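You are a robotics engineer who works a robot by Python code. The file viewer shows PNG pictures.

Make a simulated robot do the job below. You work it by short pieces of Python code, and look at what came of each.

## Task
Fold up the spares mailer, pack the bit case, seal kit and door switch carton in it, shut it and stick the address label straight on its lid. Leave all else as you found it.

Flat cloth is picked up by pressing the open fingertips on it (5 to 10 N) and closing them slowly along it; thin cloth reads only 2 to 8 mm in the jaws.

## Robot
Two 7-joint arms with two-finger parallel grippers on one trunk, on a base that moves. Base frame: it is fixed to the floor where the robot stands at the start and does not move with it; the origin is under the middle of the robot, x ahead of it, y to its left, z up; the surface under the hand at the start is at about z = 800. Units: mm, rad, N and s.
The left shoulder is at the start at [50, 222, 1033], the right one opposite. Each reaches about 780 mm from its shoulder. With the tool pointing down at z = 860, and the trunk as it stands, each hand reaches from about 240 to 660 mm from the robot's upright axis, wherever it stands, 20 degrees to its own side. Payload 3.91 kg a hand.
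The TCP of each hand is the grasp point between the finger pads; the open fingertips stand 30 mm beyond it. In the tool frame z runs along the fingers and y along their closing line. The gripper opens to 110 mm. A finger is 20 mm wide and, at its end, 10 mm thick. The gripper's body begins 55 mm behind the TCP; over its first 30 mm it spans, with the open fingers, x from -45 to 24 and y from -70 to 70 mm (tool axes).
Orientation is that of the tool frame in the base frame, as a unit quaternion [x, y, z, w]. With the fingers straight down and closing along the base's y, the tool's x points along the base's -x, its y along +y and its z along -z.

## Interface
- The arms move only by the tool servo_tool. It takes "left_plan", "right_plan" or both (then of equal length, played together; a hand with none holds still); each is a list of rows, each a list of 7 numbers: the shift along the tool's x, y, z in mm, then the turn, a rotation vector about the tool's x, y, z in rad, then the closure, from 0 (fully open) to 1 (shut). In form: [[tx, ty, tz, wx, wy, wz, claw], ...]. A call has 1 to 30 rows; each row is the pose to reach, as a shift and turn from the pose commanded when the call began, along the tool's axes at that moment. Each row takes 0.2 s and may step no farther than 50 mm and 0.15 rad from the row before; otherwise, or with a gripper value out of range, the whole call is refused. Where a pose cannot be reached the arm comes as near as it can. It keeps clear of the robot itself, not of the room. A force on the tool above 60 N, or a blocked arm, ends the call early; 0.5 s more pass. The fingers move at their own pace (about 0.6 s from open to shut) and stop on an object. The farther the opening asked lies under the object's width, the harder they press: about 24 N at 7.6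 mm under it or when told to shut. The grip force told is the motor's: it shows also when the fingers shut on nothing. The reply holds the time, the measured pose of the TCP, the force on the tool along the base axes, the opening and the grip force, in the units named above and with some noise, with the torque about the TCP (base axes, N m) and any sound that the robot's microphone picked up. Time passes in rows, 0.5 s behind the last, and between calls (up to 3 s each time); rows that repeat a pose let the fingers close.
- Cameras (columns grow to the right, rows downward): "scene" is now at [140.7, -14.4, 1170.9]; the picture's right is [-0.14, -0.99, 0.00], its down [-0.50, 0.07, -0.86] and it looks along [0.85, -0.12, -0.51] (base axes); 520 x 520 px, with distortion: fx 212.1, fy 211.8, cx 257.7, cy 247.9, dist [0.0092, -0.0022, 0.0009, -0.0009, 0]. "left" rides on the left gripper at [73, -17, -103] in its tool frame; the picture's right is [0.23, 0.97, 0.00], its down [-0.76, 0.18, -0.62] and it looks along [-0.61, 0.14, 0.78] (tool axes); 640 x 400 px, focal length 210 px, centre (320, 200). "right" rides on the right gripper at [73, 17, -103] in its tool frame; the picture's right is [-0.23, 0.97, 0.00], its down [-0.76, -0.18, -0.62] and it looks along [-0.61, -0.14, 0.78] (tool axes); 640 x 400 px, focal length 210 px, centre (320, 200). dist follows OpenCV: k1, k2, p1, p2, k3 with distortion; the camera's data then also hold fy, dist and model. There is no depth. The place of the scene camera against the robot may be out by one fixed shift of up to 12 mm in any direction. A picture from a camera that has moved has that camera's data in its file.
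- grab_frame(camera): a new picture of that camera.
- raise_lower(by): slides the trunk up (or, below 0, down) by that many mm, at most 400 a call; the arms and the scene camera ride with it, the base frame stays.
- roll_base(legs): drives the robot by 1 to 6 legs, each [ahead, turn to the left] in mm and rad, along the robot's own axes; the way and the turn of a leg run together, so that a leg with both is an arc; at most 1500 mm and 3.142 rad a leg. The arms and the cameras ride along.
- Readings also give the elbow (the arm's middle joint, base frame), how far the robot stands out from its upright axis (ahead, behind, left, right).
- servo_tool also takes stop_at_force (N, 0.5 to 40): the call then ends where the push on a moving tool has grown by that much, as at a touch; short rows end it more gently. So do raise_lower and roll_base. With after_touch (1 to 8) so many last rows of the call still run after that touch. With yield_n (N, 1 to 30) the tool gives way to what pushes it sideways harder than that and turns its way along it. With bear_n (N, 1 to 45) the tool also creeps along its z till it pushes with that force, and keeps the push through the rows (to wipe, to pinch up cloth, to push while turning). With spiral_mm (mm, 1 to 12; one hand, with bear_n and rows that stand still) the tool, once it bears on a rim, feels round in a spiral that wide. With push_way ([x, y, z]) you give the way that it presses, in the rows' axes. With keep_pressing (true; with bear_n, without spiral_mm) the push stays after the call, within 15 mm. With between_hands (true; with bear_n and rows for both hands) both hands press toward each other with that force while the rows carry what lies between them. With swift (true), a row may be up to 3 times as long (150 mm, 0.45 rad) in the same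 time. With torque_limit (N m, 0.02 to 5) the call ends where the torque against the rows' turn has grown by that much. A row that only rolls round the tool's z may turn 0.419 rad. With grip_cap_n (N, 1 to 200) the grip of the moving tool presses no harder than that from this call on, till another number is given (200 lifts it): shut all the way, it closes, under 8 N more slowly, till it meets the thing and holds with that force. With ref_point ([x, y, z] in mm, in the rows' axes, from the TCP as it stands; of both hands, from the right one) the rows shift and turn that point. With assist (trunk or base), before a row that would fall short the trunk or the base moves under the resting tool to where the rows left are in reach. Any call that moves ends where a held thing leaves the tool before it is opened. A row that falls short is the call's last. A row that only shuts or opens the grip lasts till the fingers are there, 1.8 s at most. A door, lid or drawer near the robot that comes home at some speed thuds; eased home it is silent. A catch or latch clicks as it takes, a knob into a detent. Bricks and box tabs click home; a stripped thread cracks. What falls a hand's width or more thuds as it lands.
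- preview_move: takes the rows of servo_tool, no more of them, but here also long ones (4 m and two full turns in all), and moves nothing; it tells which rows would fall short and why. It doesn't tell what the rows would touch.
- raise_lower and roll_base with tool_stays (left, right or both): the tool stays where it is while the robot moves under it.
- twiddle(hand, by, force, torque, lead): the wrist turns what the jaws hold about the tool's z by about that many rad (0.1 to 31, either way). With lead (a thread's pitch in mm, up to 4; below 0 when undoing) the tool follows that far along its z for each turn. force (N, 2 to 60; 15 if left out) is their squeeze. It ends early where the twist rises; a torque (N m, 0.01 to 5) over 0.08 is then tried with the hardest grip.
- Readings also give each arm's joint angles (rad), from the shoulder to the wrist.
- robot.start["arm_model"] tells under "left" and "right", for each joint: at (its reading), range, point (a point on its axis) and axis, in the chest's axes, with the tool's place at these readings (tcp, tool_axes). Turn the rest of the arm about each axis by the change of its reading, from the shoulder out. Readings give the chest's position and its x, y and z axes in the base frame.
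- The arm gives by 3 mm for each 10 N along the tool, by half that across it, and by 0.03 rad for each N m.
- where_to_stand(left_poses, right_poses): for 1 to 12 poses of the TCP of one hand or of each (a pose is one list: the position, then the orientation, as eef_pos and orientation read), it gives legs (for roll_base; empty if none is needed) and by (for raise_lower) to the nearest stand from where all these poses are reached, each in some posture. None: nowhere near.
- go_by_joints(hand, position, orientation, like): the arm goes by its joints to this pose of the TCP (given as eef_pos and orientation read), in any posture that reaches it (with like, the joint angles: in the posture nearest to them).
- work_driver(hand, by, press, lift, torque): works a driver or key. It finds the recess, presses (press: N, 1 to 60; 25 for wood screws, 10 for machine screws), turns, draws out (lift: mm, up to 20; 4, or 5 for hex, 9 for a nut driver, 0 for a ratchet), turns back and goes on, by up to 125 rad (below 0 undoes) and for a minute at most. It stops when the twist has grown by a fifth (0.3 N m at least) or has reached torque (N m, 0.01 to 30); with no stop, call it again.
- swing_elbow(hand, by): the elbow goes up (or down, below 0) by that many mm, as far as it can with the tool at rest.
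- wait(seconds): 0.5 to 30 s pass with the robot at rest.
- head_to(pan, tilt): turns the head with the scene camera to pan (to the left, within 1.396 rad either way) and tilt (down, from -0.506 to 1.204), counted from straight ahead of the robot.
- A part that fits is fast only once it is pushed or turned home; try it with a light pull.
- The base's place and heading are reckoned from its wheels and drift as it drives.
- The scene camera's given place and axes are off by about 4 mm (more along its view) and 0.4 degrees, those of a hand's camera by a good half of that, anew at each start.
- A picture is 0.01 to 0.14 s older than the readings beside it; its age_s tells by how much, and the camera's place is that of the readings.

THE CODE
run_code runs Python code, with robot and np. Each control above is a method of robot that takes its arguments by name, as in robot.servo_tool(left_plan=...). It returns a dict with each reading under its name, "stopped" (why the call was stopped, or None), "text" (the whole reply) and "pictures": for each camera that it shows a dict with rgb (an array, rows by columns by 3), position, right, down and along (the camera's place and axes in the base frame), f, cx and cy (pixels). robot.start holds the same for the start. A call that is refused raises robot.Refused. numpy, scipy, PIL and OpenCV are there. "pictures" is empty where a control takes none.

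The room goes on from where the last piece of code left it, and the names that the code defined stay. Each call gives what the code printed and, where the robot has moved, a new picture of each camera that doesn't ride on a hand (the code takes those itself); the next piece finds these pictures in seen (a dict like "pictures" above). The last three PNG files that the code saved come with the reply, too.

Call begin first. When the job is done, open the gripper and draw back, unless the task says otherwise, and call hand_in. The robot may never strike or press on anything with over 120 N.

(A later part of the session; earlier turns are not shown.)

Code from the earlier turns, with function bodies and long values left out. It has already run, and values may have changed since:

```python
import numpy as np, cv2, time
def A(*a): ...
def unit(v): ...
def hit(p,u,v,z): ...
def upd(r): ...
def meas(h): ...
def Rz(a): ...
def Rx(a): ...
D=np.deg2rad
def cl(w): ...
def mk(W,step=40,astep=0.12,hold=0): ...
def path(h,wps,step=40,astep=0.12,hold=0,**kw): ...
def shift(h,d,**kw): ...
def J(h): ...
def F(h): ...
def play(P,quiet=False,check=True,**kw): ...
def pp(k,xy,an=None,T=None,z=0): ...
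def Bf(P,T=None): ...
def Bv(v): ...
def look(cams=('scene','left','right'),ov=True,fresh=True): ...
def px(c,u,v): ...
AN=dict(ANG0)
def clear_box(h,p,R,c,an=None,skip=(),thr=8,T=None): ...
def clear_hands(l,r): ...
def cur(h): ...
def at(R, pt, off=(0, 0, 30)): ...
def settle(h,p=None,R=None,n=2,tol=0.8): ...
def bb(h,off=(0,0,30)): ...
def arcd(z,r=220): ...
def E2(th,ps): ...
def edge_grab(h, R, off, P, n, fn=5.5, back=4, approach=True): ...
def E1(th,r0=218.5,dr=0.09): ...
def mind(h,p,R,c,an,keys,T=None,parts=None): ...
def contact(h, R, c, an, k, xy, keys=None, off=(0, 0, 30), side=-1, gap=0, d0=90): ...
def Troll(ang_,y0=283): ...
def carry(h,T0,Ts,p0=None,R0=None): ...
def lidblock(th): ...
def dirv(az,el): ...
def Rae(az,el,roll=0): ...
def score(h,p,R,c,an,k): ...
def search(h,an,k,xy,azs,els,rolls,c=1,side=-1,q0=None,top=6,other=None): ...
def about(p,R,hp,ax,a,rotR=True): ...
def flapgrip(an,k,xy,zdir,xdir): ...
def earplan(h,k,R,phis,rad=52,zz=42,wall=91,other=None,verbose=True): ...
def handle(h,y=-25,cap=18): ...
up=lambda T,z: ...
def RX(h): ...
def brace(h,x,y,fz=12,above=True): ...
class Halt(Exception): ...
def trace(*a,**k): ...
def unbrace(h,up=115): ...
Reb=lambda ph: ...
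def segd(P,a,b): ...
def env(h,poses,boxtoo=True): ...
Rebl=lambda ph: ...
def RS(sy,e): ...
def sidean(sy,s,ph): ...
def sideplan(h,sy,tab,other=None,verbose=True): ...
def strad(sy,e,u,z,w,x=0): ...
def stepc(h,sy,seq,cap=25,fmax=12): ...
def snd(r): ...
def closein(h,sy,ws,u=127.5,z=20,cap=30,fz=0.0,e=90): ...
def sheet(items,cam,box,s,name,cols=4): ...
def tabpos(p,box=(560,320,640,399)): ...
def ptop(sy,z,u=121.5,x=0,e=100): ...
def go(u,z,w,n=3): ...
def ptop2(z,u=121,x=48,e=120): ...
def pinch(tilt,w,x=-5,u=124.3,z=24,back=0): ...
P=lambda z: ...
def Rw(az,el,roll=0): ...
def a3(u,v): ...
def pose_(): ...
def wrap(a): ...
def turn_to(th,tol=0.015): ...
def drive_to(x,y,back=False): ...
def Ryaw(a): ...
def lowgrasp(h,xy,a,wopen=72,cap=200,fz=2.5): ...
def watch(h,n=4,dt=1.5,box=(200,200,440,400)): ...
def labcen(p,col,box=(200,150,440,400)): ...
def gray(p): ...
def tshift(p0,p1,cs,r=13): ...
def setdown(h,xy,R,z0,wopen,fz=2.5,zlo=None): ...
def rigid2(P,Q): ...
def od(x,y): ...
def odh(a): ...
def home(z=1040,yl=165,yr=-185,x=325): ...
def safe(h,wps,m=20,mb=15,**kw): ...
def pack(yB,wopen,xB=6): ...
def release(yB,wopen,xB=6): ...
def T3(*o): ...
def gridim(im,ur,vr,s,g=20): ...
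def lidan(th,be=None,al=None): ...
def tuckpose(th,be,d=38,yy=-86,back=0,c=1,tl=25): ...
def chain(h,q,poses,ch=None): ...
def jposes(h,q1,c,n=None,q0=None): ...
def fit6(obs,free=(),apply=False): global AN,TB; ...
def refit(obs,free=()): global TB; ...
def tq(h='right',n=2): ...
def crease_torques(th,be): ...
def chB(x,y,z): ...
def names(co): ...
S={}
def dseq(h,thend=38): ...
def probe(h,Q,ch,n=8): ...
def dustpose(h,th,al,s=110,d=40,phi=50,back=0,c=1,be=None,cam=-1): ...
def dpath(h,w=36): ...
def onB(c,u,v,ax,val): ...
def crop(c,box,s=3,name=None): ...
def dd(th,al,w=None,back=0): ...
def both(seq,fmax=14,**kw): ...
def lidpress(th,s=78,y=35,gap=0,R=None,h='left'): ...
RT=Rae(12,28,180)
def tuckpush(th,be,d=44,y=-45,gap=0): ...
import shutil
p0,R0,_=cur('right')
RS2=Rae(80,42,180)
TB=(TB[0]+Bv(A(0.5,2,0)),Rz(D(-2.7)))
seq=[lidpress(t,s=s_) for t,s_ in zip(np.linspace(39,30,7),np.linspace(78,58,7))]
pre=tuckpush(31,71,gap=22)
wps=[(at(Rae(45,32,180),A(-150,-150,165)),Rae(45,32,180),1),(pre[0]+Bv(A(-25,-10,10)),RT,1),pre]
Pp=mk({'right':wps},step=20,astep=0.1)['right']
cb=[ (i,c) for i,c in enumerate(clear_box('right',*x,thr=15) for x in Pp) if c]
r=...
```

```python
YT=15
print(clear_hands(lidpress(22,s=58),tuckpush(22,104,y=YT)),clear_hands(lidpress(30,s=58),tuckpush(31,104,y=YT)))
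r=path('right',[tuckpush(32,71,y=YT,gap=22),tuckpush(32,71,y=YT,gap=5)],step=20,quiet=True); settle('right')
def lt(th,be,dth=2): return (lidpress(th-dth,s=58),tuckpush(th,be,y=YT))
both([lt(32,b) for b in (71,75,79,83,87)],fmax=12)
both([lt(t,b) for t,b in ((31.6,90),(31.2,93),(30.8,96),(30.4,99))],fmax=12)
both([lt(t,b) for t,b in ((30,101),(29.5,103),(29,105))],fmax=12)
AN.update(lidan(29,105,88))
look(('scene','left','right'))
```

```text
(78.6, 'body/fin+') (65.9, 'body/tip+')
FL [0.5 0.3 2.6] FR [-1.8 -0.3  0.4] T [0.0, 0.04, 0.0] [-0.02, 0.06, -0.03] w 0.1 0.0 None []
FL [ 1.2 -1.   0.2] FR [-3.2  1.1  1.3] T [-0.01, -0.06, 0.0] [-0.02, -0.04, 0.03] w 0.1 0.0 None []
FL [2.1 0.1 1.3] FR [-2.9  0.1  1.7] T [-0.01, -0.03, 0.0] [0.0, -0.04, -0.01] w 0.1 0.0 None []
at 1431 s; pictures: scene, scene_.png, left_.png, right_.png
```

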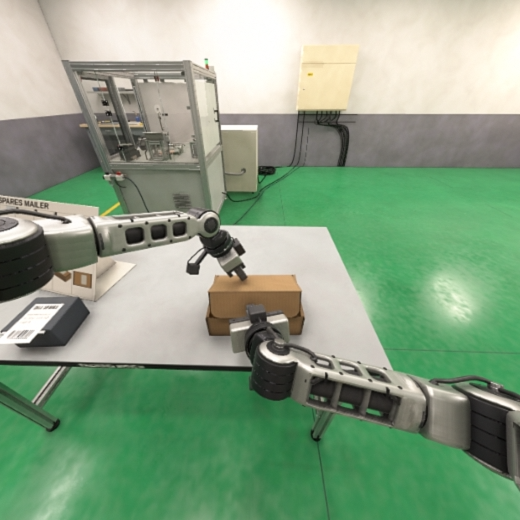

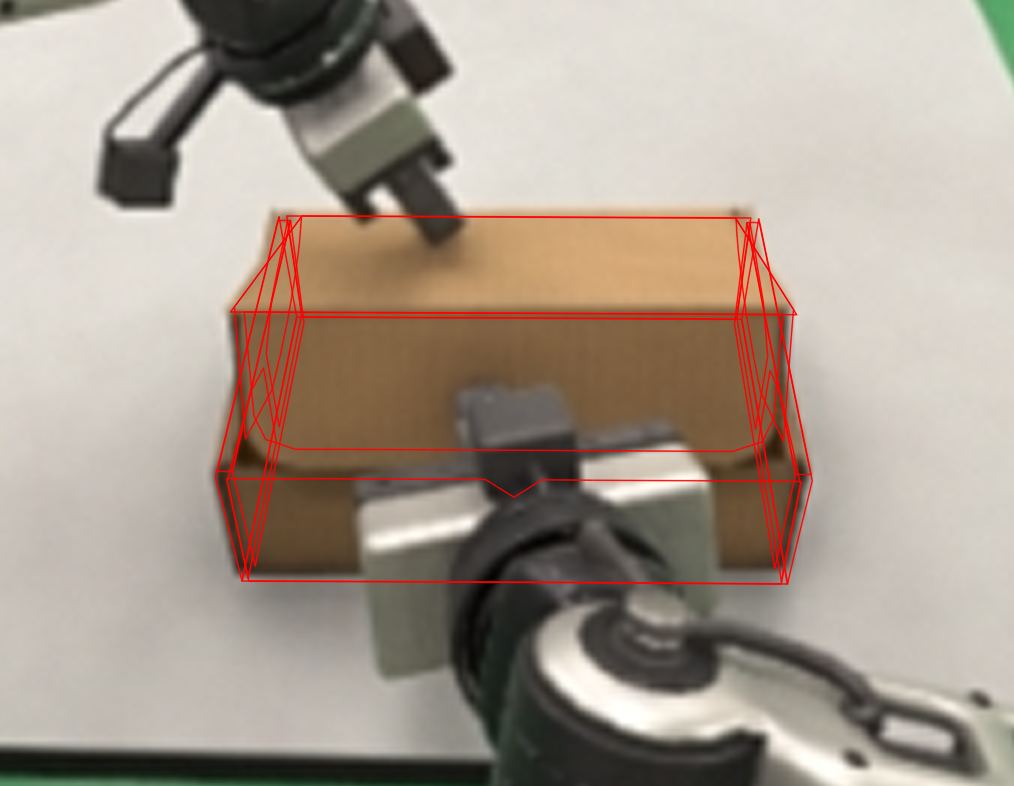

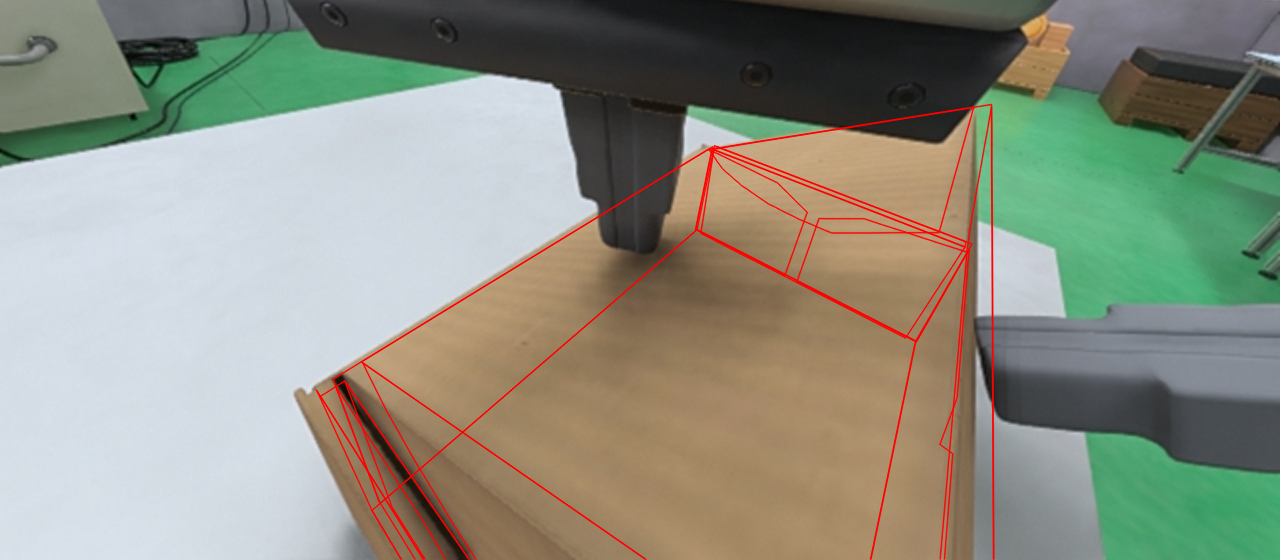

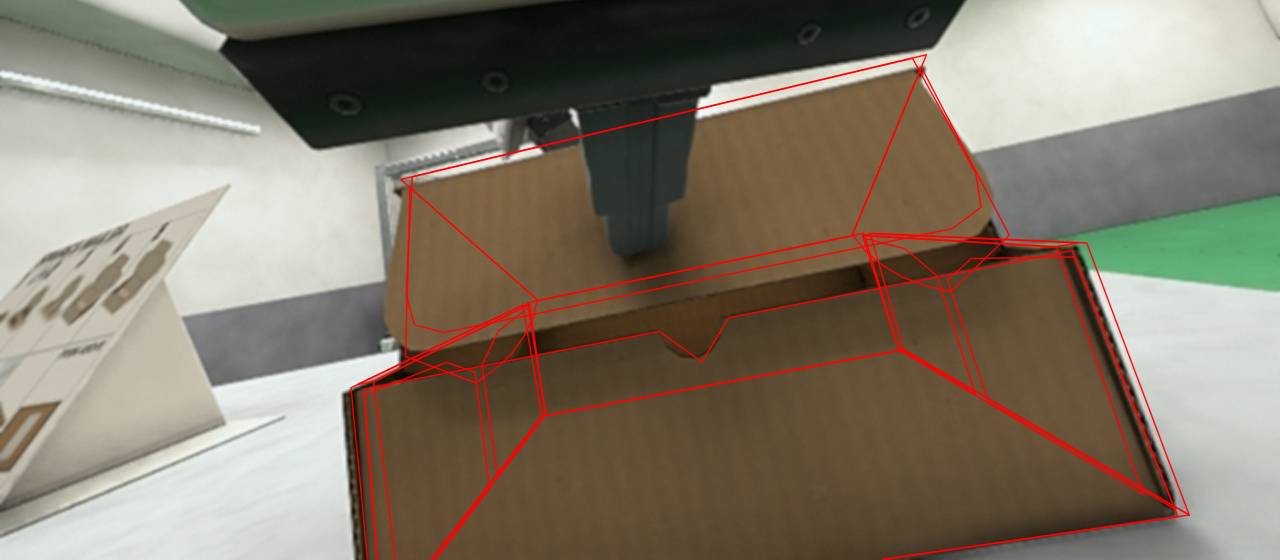

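```python
obs=[('right',343,393,'B',(-81.5,128,78.5)),('right',1081,243,'B',(-81.5,-128,78.5)),('right',1175,515,'B',(-81.5,-127,0)),('right',662,332,'B',(-81.5,13,76.5)),('right',727,318,'B',(-81.5,-13,76.5)),
('right',396,189,'lid',(314,114)),('right',922,68,'lid',(314,-114)),('right',425,350,'tuck',(382,92)),('right',960,243,'tuck',(382,-92)),
('scene',240,573,'B',(-81.5,127,0)),('scene',783,571,'B',(-81.5,-127,0)),('scene',300,470,'tuck',(382,92)),('scene',725,468,'tuck',(382,-92)),('scene',231,311,'lid',(314,114)),('scene',789,310,'lid',(314,-114)),('scene',272,212,'B',(81.5,128,79)),('scene',752,211,'B',(81.5,-128,79)),
('left',296,391,'B',(81.5,129,80))]
T,an=fit6(obs,('lid','tuck'))
print(Bf(pp('tuck',(382,0),an,T),T).round(1),Bf(pp('tuck',(382,0),an,T)).round(1))
# direct: tuck tip edge and wall top edge as lines, from two cameras each
def edge(ob):
    # rays projected in the x-z plane of B
    M=[];b=[]
    for c,u,v in ob:
        pic,uu,vv=px(c,u,v); o=Bf(pic['position']); d=unit(Bf(hit(pic,uu,vv,pic['position'][2]+(-100 if True else 0)))-o)
        n=unit(A(-d[2],d[0])); M.append(n); b.append(n@o[[0,2]])
    return np.linalg.lstsq(np.array(M),np.array(b),rcond=None)[0].round(1)
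print('tip',edge([('right',700,295),('scene',300,470),('scene',725,468)]),'lid corner',edge([('right',780,103),('scene',511,311),('left',975,300)]))
print(Bf(meas('right')[0]+meas('right')[1][:,2]*30).round(1))
```

```text
d [ 5.4  1.6 -1.6] yaw 0.7 pitch -0.0 {'lid': 62.1, 'tuck': 95.0} res [1.7 1.2 0.9 2.5 0.9 2.8 1.8 2.1 2.2 3.3 3.1 4.1 3.  2.5 1.9 1.3 2.1 2.6]
[-85.8   0.   88.9] [-80.5   0.8  87.2]
tip [-80.8  85.5] lid corner [-55.4 151.3]
[-74.3  12.8 114.1]
at 1431 s; pictures: none, as the robot has not moved
```

```python
refit(obs,('lid','tuck'))
def step2(dl,dr,n=4,fmax=18,**kw):
    l,r_=cur('left'),cur('right')
    return both([((l[0]+Bv(A(dl))*k,l[1],l[2]),(r_[0]+Bv(A(dr))*k,r_[1],r_[2])) for k in np.linspace(0,1,n+1)[1:]],fmax=fmax,**kw)
step2((-0.5,0,-1),(3,0,1.5))
step2((0,0,0),(3,0,0.5))
step2((0,0,0),(3.5,0,0))
AN.update(lidan(27,105,88))
look(('scene','left','right'))
```

```text
d [ 5.4  1.6 -1.6] yaw 0.7 pitch -0.0 {'lid': 62.1, 'tuck': 95.0} res [1.7 1.2 0.9 2.5 0.9 2.8 1.8 2.1 2.2 3.3 3.1 4.1 3.  2.5 1.9 1.3 2.1 2.6]
[ 570.5 -670.   800.4] -1.97
FL [3.9 0.6 3.2] FR [-5.2 -1.  -0.2] T [0.0, -0.09, 0.03] [0.01, 0.05, -0.01] w 0.1 0.0 None []
FL [3.4 0.8 3.8] FR [-4.7 -1.7 -0.2] T [-0.04, -0.08, 0.03] [-0.01, 0.05, -0.07] w 0.1 0.0 None []
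FL [3.9 0.7 4.7] FR [-4.9 -2.2  0.2] T [0.01, -0.09, 0.03] [0.01, 0.0, -0.08] w 0.1 0.0 None []
at 1435 s; pictures: scene, scene_.png, left_.png, right_.png
```

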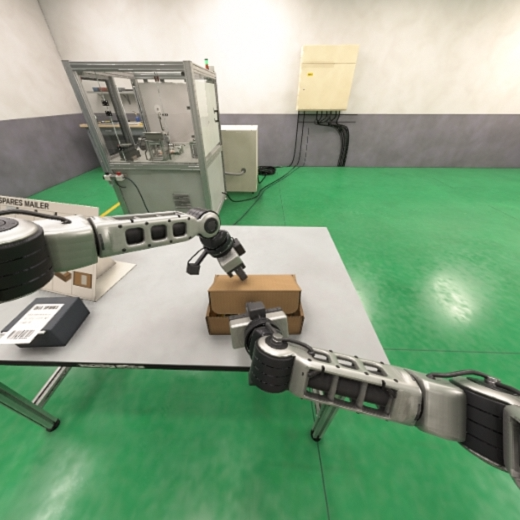

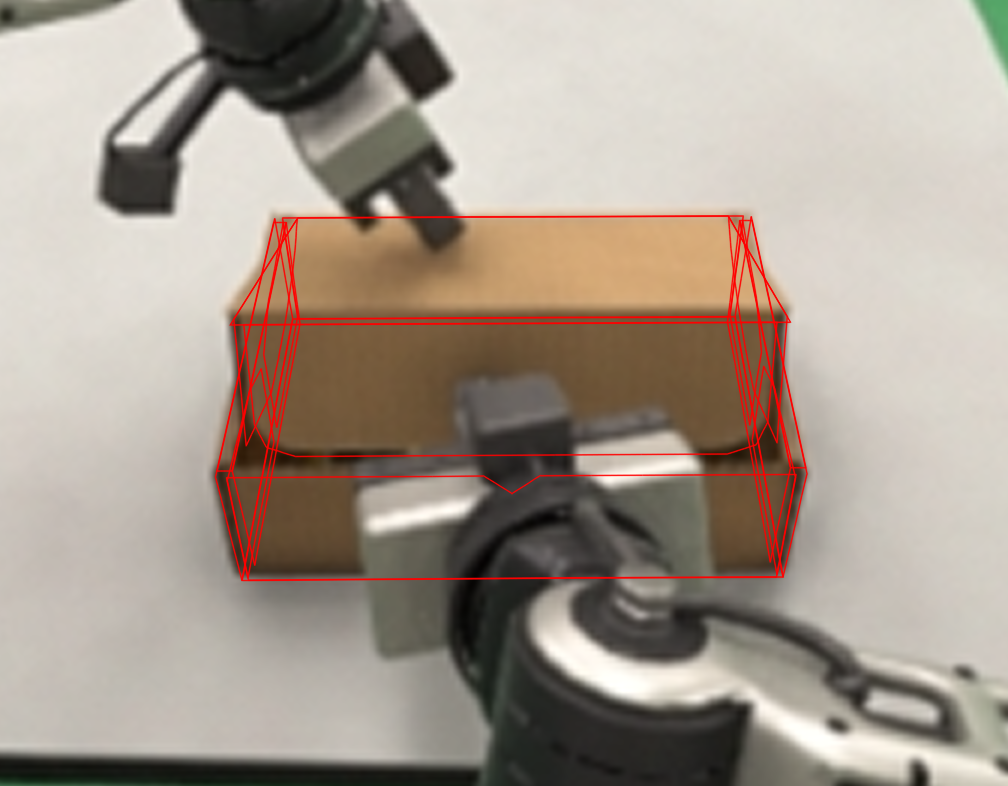

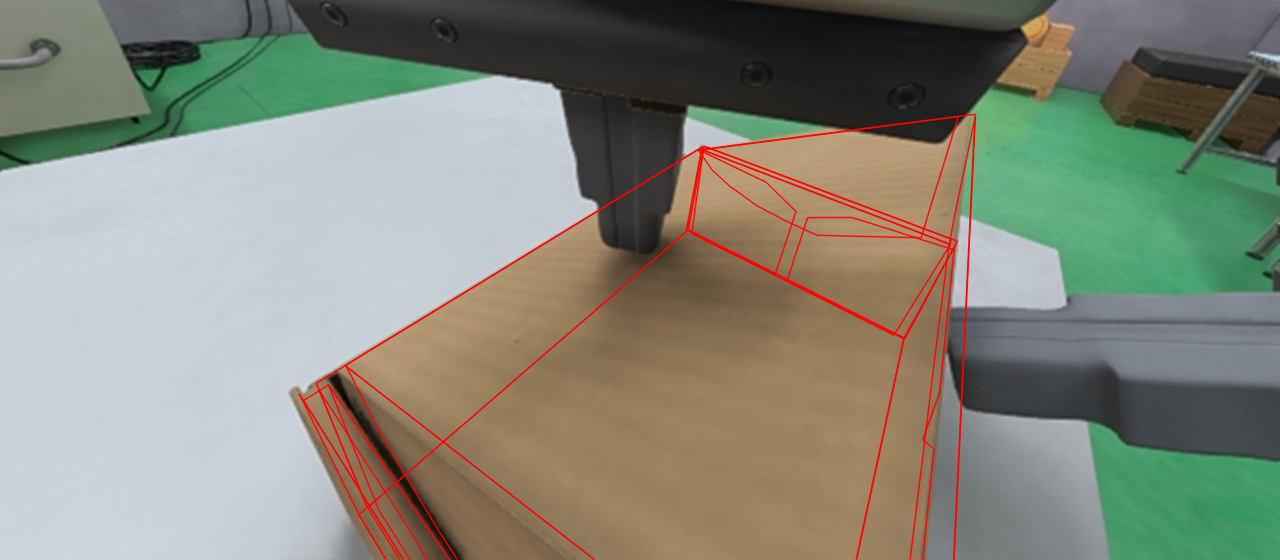

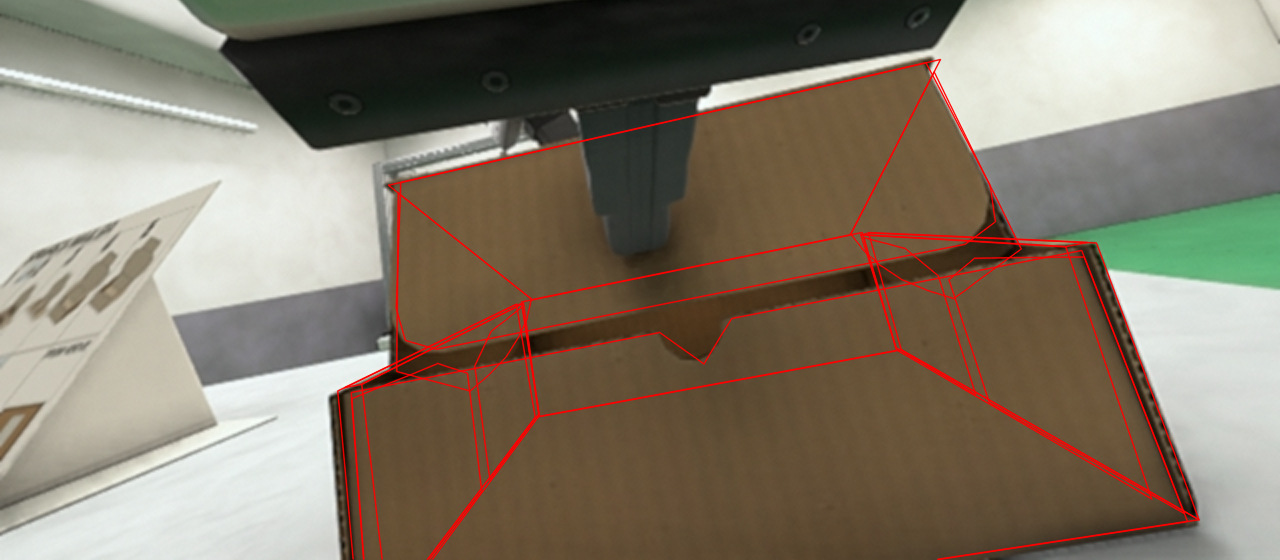

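```python
for i in range(4):
    step2((-0.7,0,-1.6),(0 if i<3 else -0.8,0,-2.8),n=3,fmax=13)
AN.update(lidan(21.5,104,88))
look(('scene','left','right'))
```

```text
FL [4.3 0.9 3.9] FR [-4.9 -1.1  0.3] T [-0.03, -0.12, 0.02] [-0.03, 0.02, -0.05] w 0.1 0.0 None []
FL [4.6 0.3 4.9] FR [-4.9 -1.6 -0.4] T [-0.04, -0.11, 0.03] [0.02, 0.05, -0.04] w 0.1 0.0 None []
FL [1.7 1.3 7.4] FR [-3.6 -0.7 -0.8] T [0.0, 0.04, -0.02] [-0.03, 0.08, -0.07] w 0.1 0.0 None []
FL [2.9 1.1 7.7] FR [-4.5 -0.3 -2.4] T [-0.03, -0.07, 0.04] [0.03, 0.06, -0.01] w 0.1 0.0 None []
at 1440 s; pictures: scene, scene_.png, left_.png, right_.png
```

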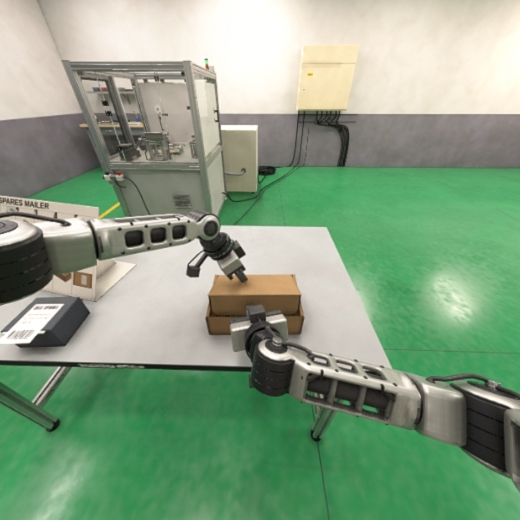

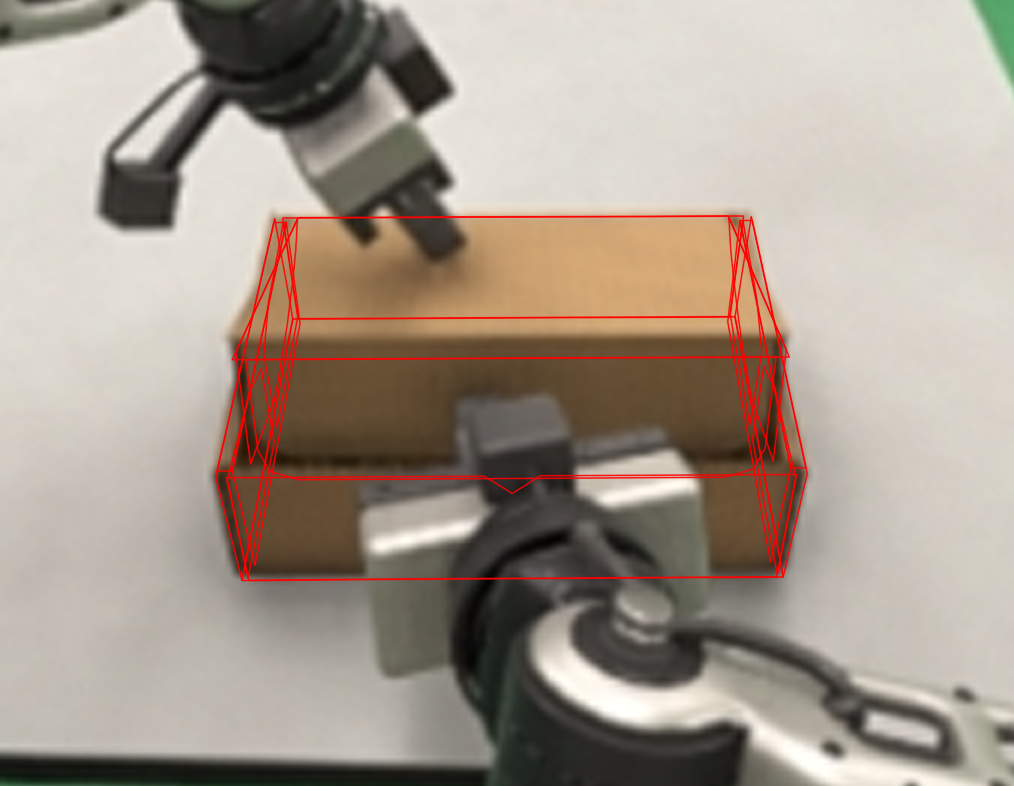

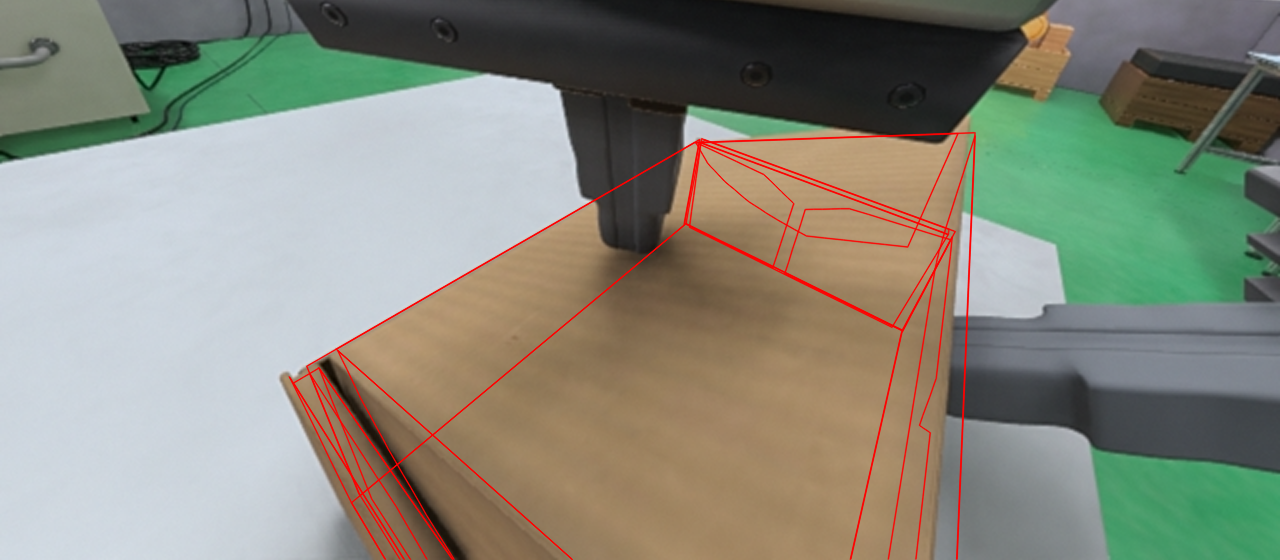

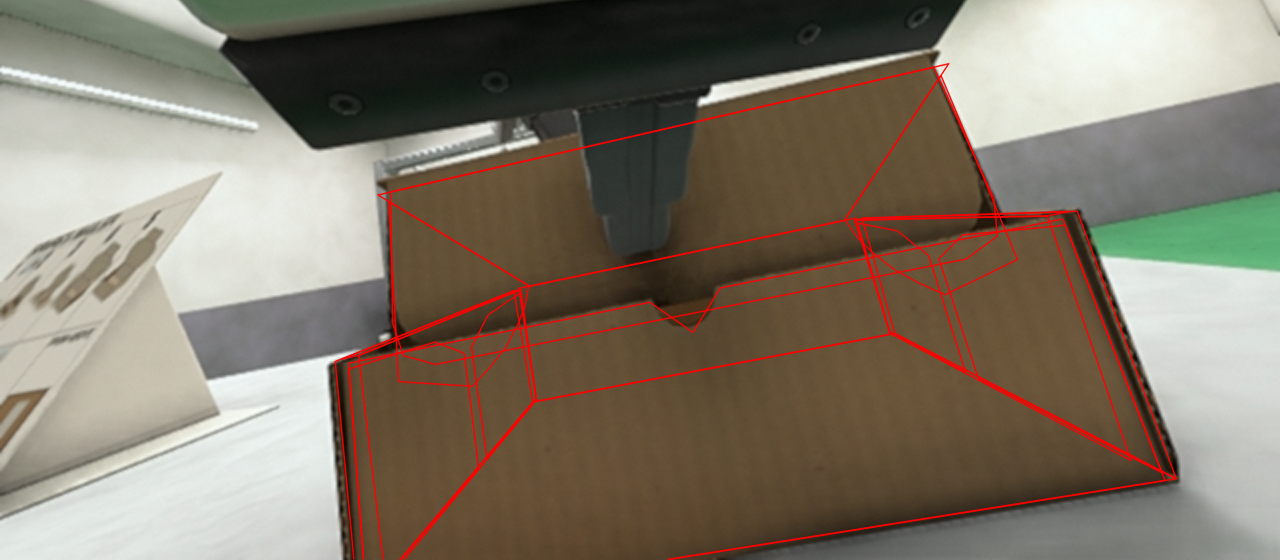

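```python
step2((-0.7,0,-1.8),(-1.2,0,-2.5),n=3,fmax=14)
step2((-0.7,0,-1.8),(-1.8,0,-2),n=3,fmax=14)
look(('right',),ov=False); shutil.copy('right_.png','r1.png')
step2((-0.5,0,-1.5),(-4,0,0),n=3,fmax=14)
step2((0,0,0),(-14,0,4),n=4,fmax=14)
look(('scene','right'),ov=False)
```

```text
FL [3.7 1.6 7.9] FR [-4.1  0.3 -1.4] T [0.0, -0.03, 0.0] [-0.01, 0.08, -0.02] w 0.1 0.0 None []
FL [3.  0.8 7.9] FR [-3.2  1.  -1.6] T [-0.06, -0.01, 0.03] [-0.03, 0.07, 0.01] w 0.1 0.0 None []
FL [ 2.4 -0.2  8. ] FR [-2.3 -0.5 -1.7] T [-0.04, -0.02, 0.02] [0.01, 0.12, 0.0] w 0.1 0.0 None []
FL [ 2.1 -0.1  2.5] FR [-0.   0.4  0.3] T [-0.04, -0.04, -0.01] [0.02, 0.01, -0.02] w 0.1 0.0 None []
at 1446 s; pictures: scene, r1.png, scene_.png, right_.png
```

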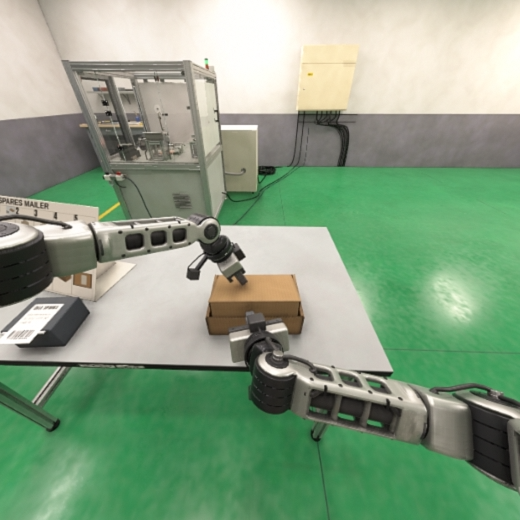

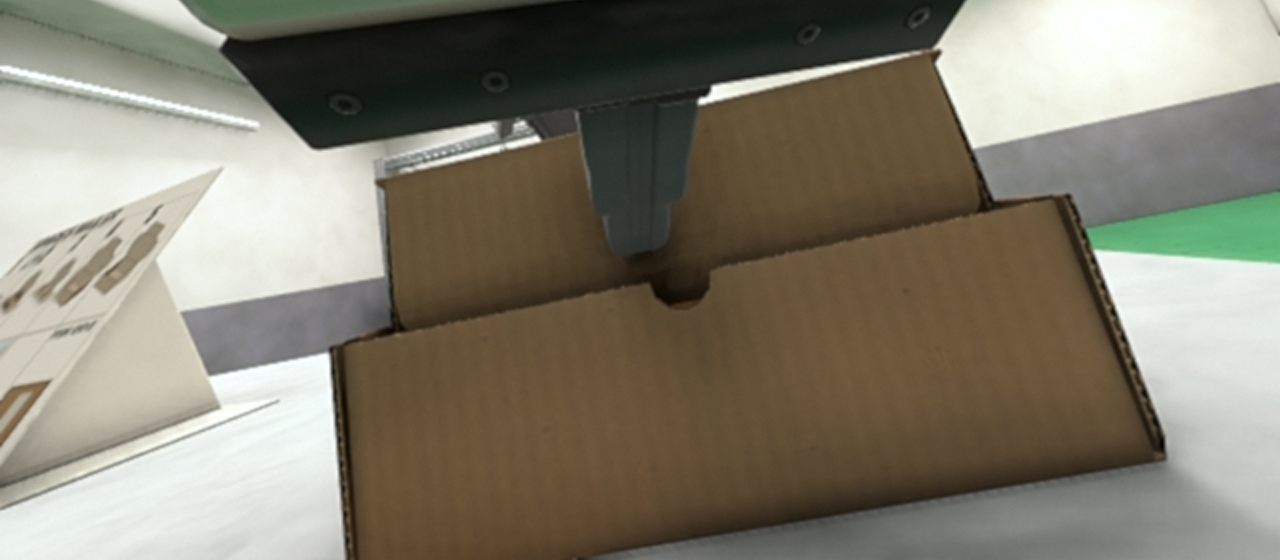

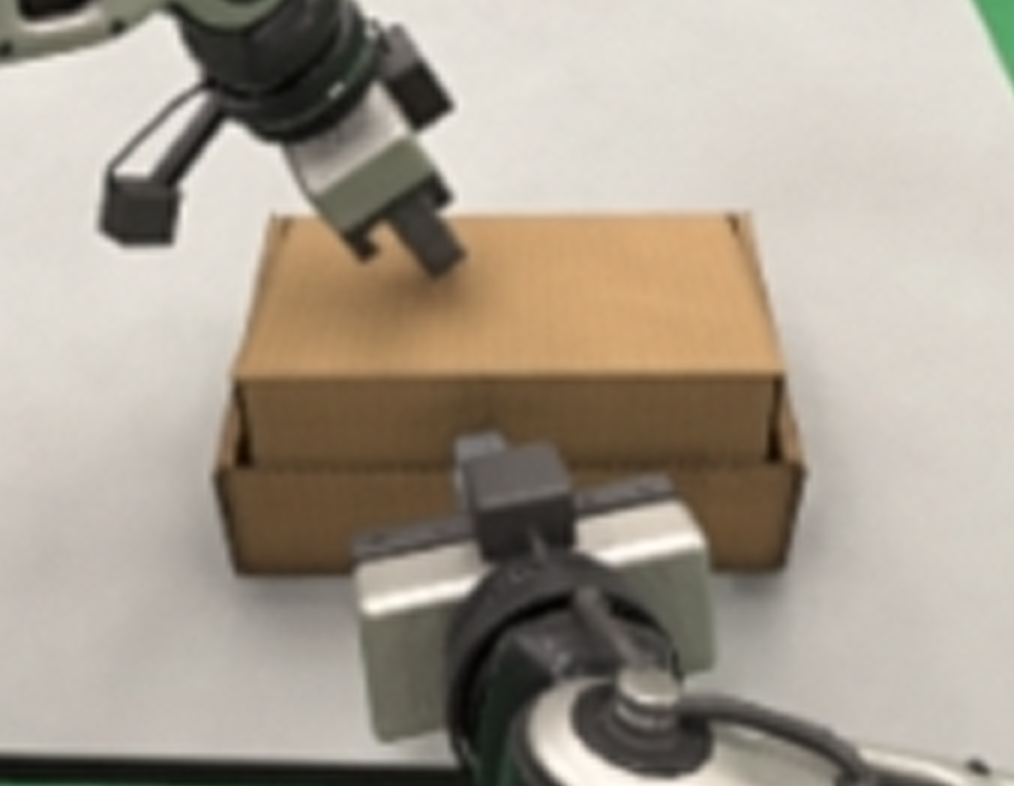

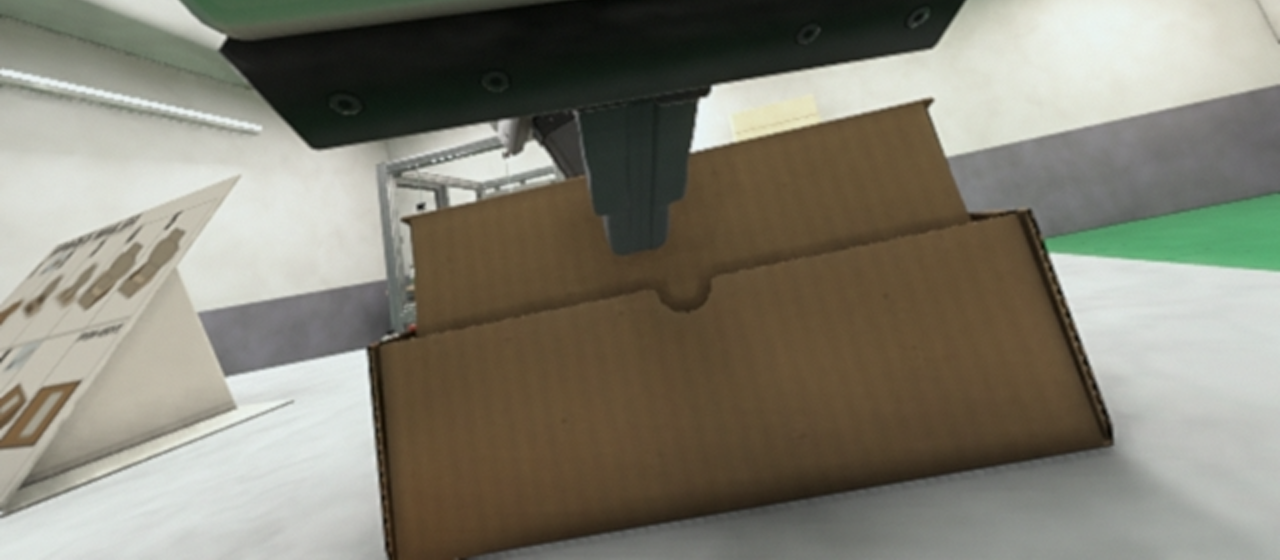

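```python
r=shift('right',Bv(A(-45,-15,15)),quiet=True)
for a,b,s0,s1 in ((16,10,66,80),(10,5,80,95),(5,2,95,105),(2,0,105,108)):
    seq=[lidpress(t,s=s_,y=28) for t,s_ in zip(np.linspace(a,b,6),np.linspace(s0,s1,6))]
    r=play({'left':seq+[seq[-1]]*3},quiet=True,stop_at_force=12); print(b,r['stopped'],(TB[1].T@F('left')).round(1),snd(r),bb('left'))
    if r['stopped']: break
AN.update(lidan(0,88,88))
look(('scene','left','right'),ov=False)
```

```text
10 None [ 1.3 -1.   2.1] [] L ptB=[  0.9  28.1 101.7] FB=[ 1.3 -1.   2.1] w=0.1
5 None [0.5 0.8 3.3] [] L ptB=[-17.1  28.4  96.9] FB=[0.5 0.8 3.3] w=0.1
2 None [ 2.  -0.   3.6] [] L ptB=[-26.   27.4  90.4] FB=[ 2.  -0.   3.6] w=0.1
0 None [1.8 0.3 3.4] [] L ptB=[-29.8  27.8  88.1] FB=[1.8 0.3 3.4] w=0.1
at 1456 s; pictures: scene, scene_.png, left_.png, right_.png
```

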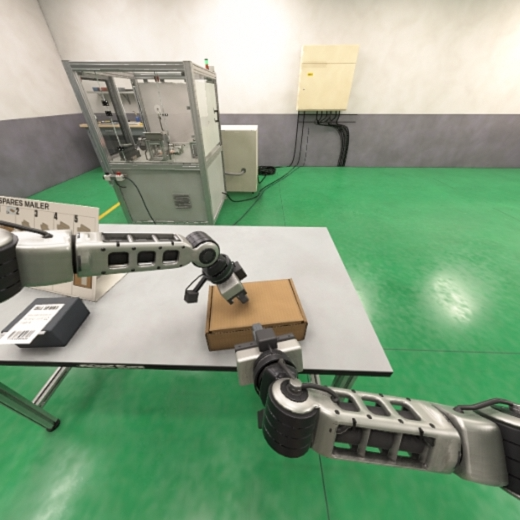

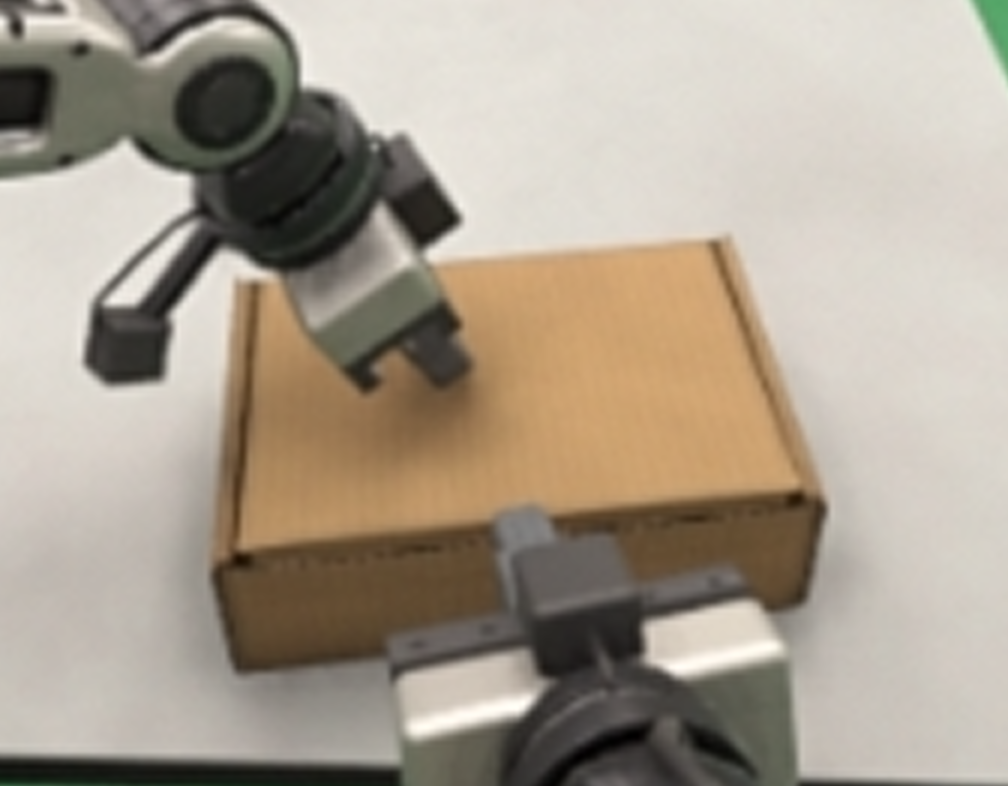

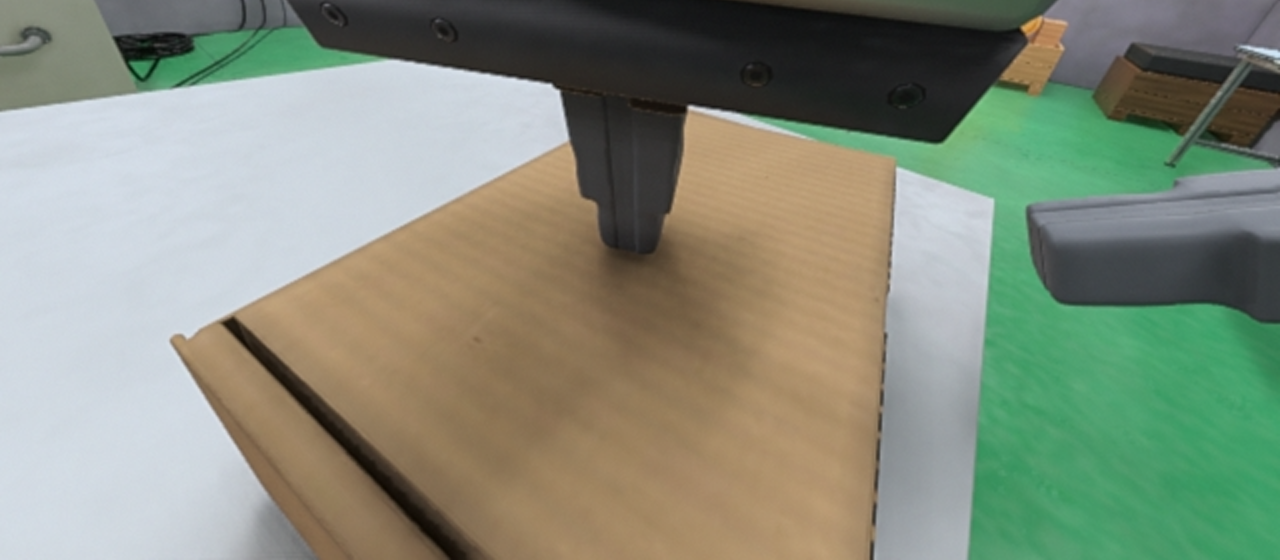

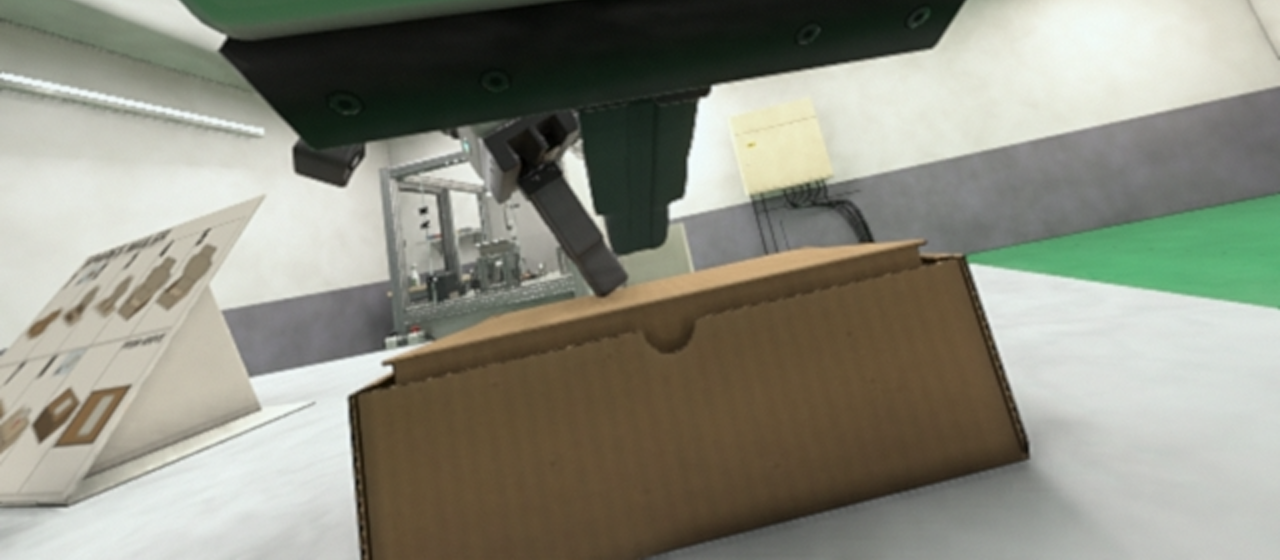

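```python
for i in range(4):
    l=cur('left'); seq=[(l[0]+A(0,0,-0.5*k),l[1],1) for k in (1,2,3)]
    r=play({'left':seq+[seq[-1]]*3},quiet=True); f=TB[1].T@F('left'); print(r['stopped'],f.round(1),snd(r),bb('left'))
    if f[2]>10: break
look(('left','right'),ov=False)
```

```text
None [ 0.8 -1.   3. ] [] L ptB=[-29.7  28.2  86.3] FB=[ 0.8 -1.   3. ] w=0.1
None [1.4 1.2 3. ] [] L ptB=[-29.   27.8  84.2] FB=[1.4 1.2 3. ] w=0.1
None [-0.7  0.6  3.3] [] L ptB=[-28.8  27.1  80.5] FB=[-0.7  0.6  3.3] w=0.1
None [1.4 0.  4.3] [] L ptB=[-28.9  26.9  80.2] FB=[1.4 0.  4.3] w=0.1
at 1461 s; pictures: scene, left_.png, right_.png
```

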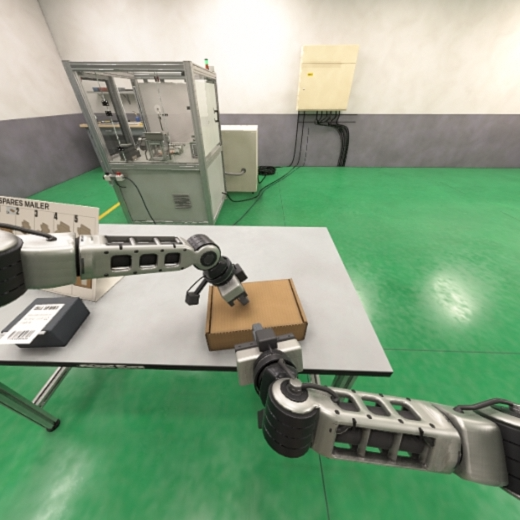

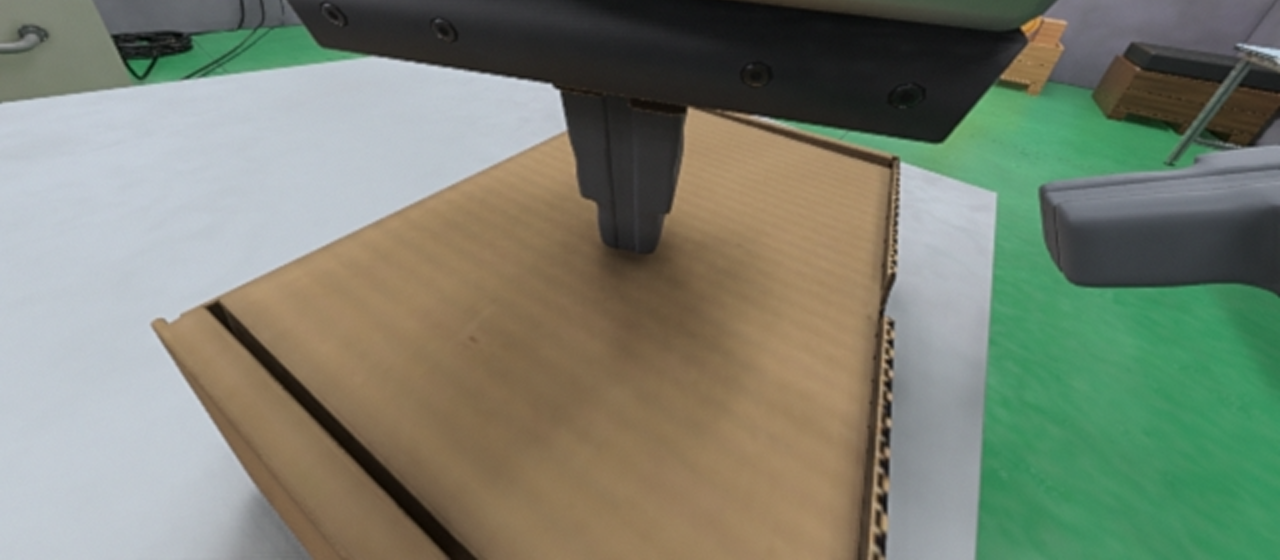

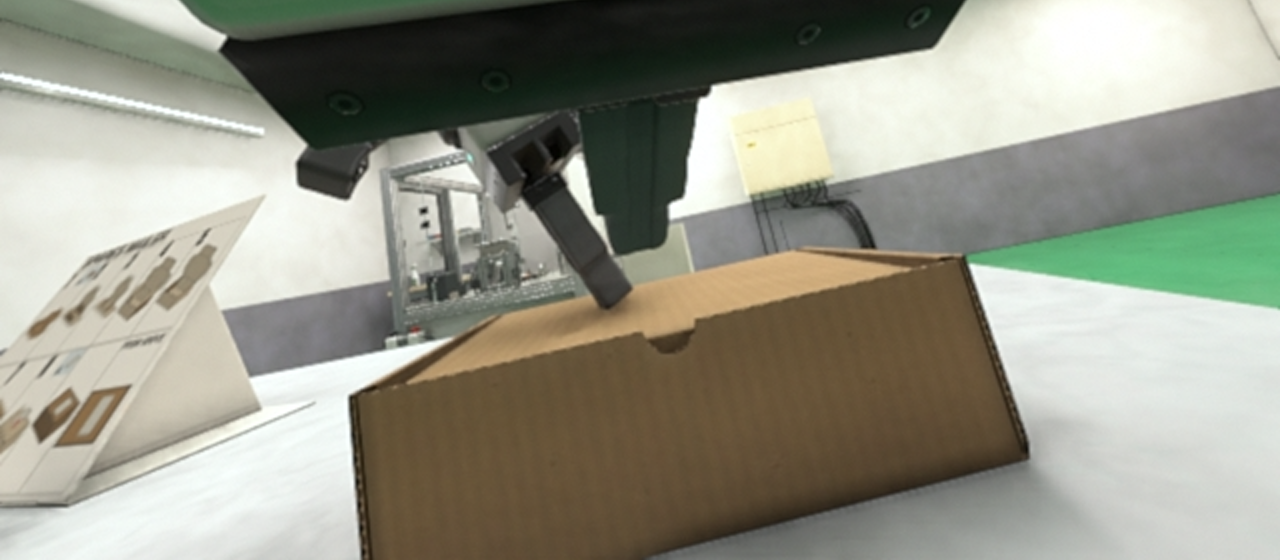

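```python
for i in range(3):
    r=upd(robot.wait(seconds=10)); print(S['left_mean force'],snd(r))
for i in range(5):
    l=cur('left'); seq=[(l[0]+A(0,0,0.5*k),l[1],1) for k in (1,2,3,4)]
    r=play({'left':seq+[seq[-1]]*4},quiet=True); f=TB[1].T@F('left'); print(f.round(1),snd(r),bb('left'))
r=shift('left',A(0,0,25),quiet=True)
look(('left','right'),ov=False)
```

```text
[0.74, 0.1, 4.55] []
[0.8, 0.1, 4.59] []
[0.7, 0.05, 4.61] []
[ 1.1 -0.5  0.2] [] L ptB=[-29.6  28.3  82. ] FB=[ 1.1 -0.5  0.2] w=0.1
[ 0.4  0.8 -0.2] [] L ptB=[-29.2  28.6  84.6] FB=[ 0.4  0.8 -0.2] w=0.1
[ 1.3  0.7 -0.6] [] L ptB=[-30.2  26.8  84.7] FB=[ 1.3  0.7 -0.6] w=0.1
[ 0.1 -0.5  0.1] [] L ptB=[-29.5  26.6  87.3] FB=[ 0.1 -0.5  0.1] w=0.1
[ 0.  -0.2  0.8] [] L ptB=[-29.  27.  88.] FB=[ 0.  -0.2  0.8] w=0.1
at 1501 s; pictures: scene, left_.png, right_.png
```

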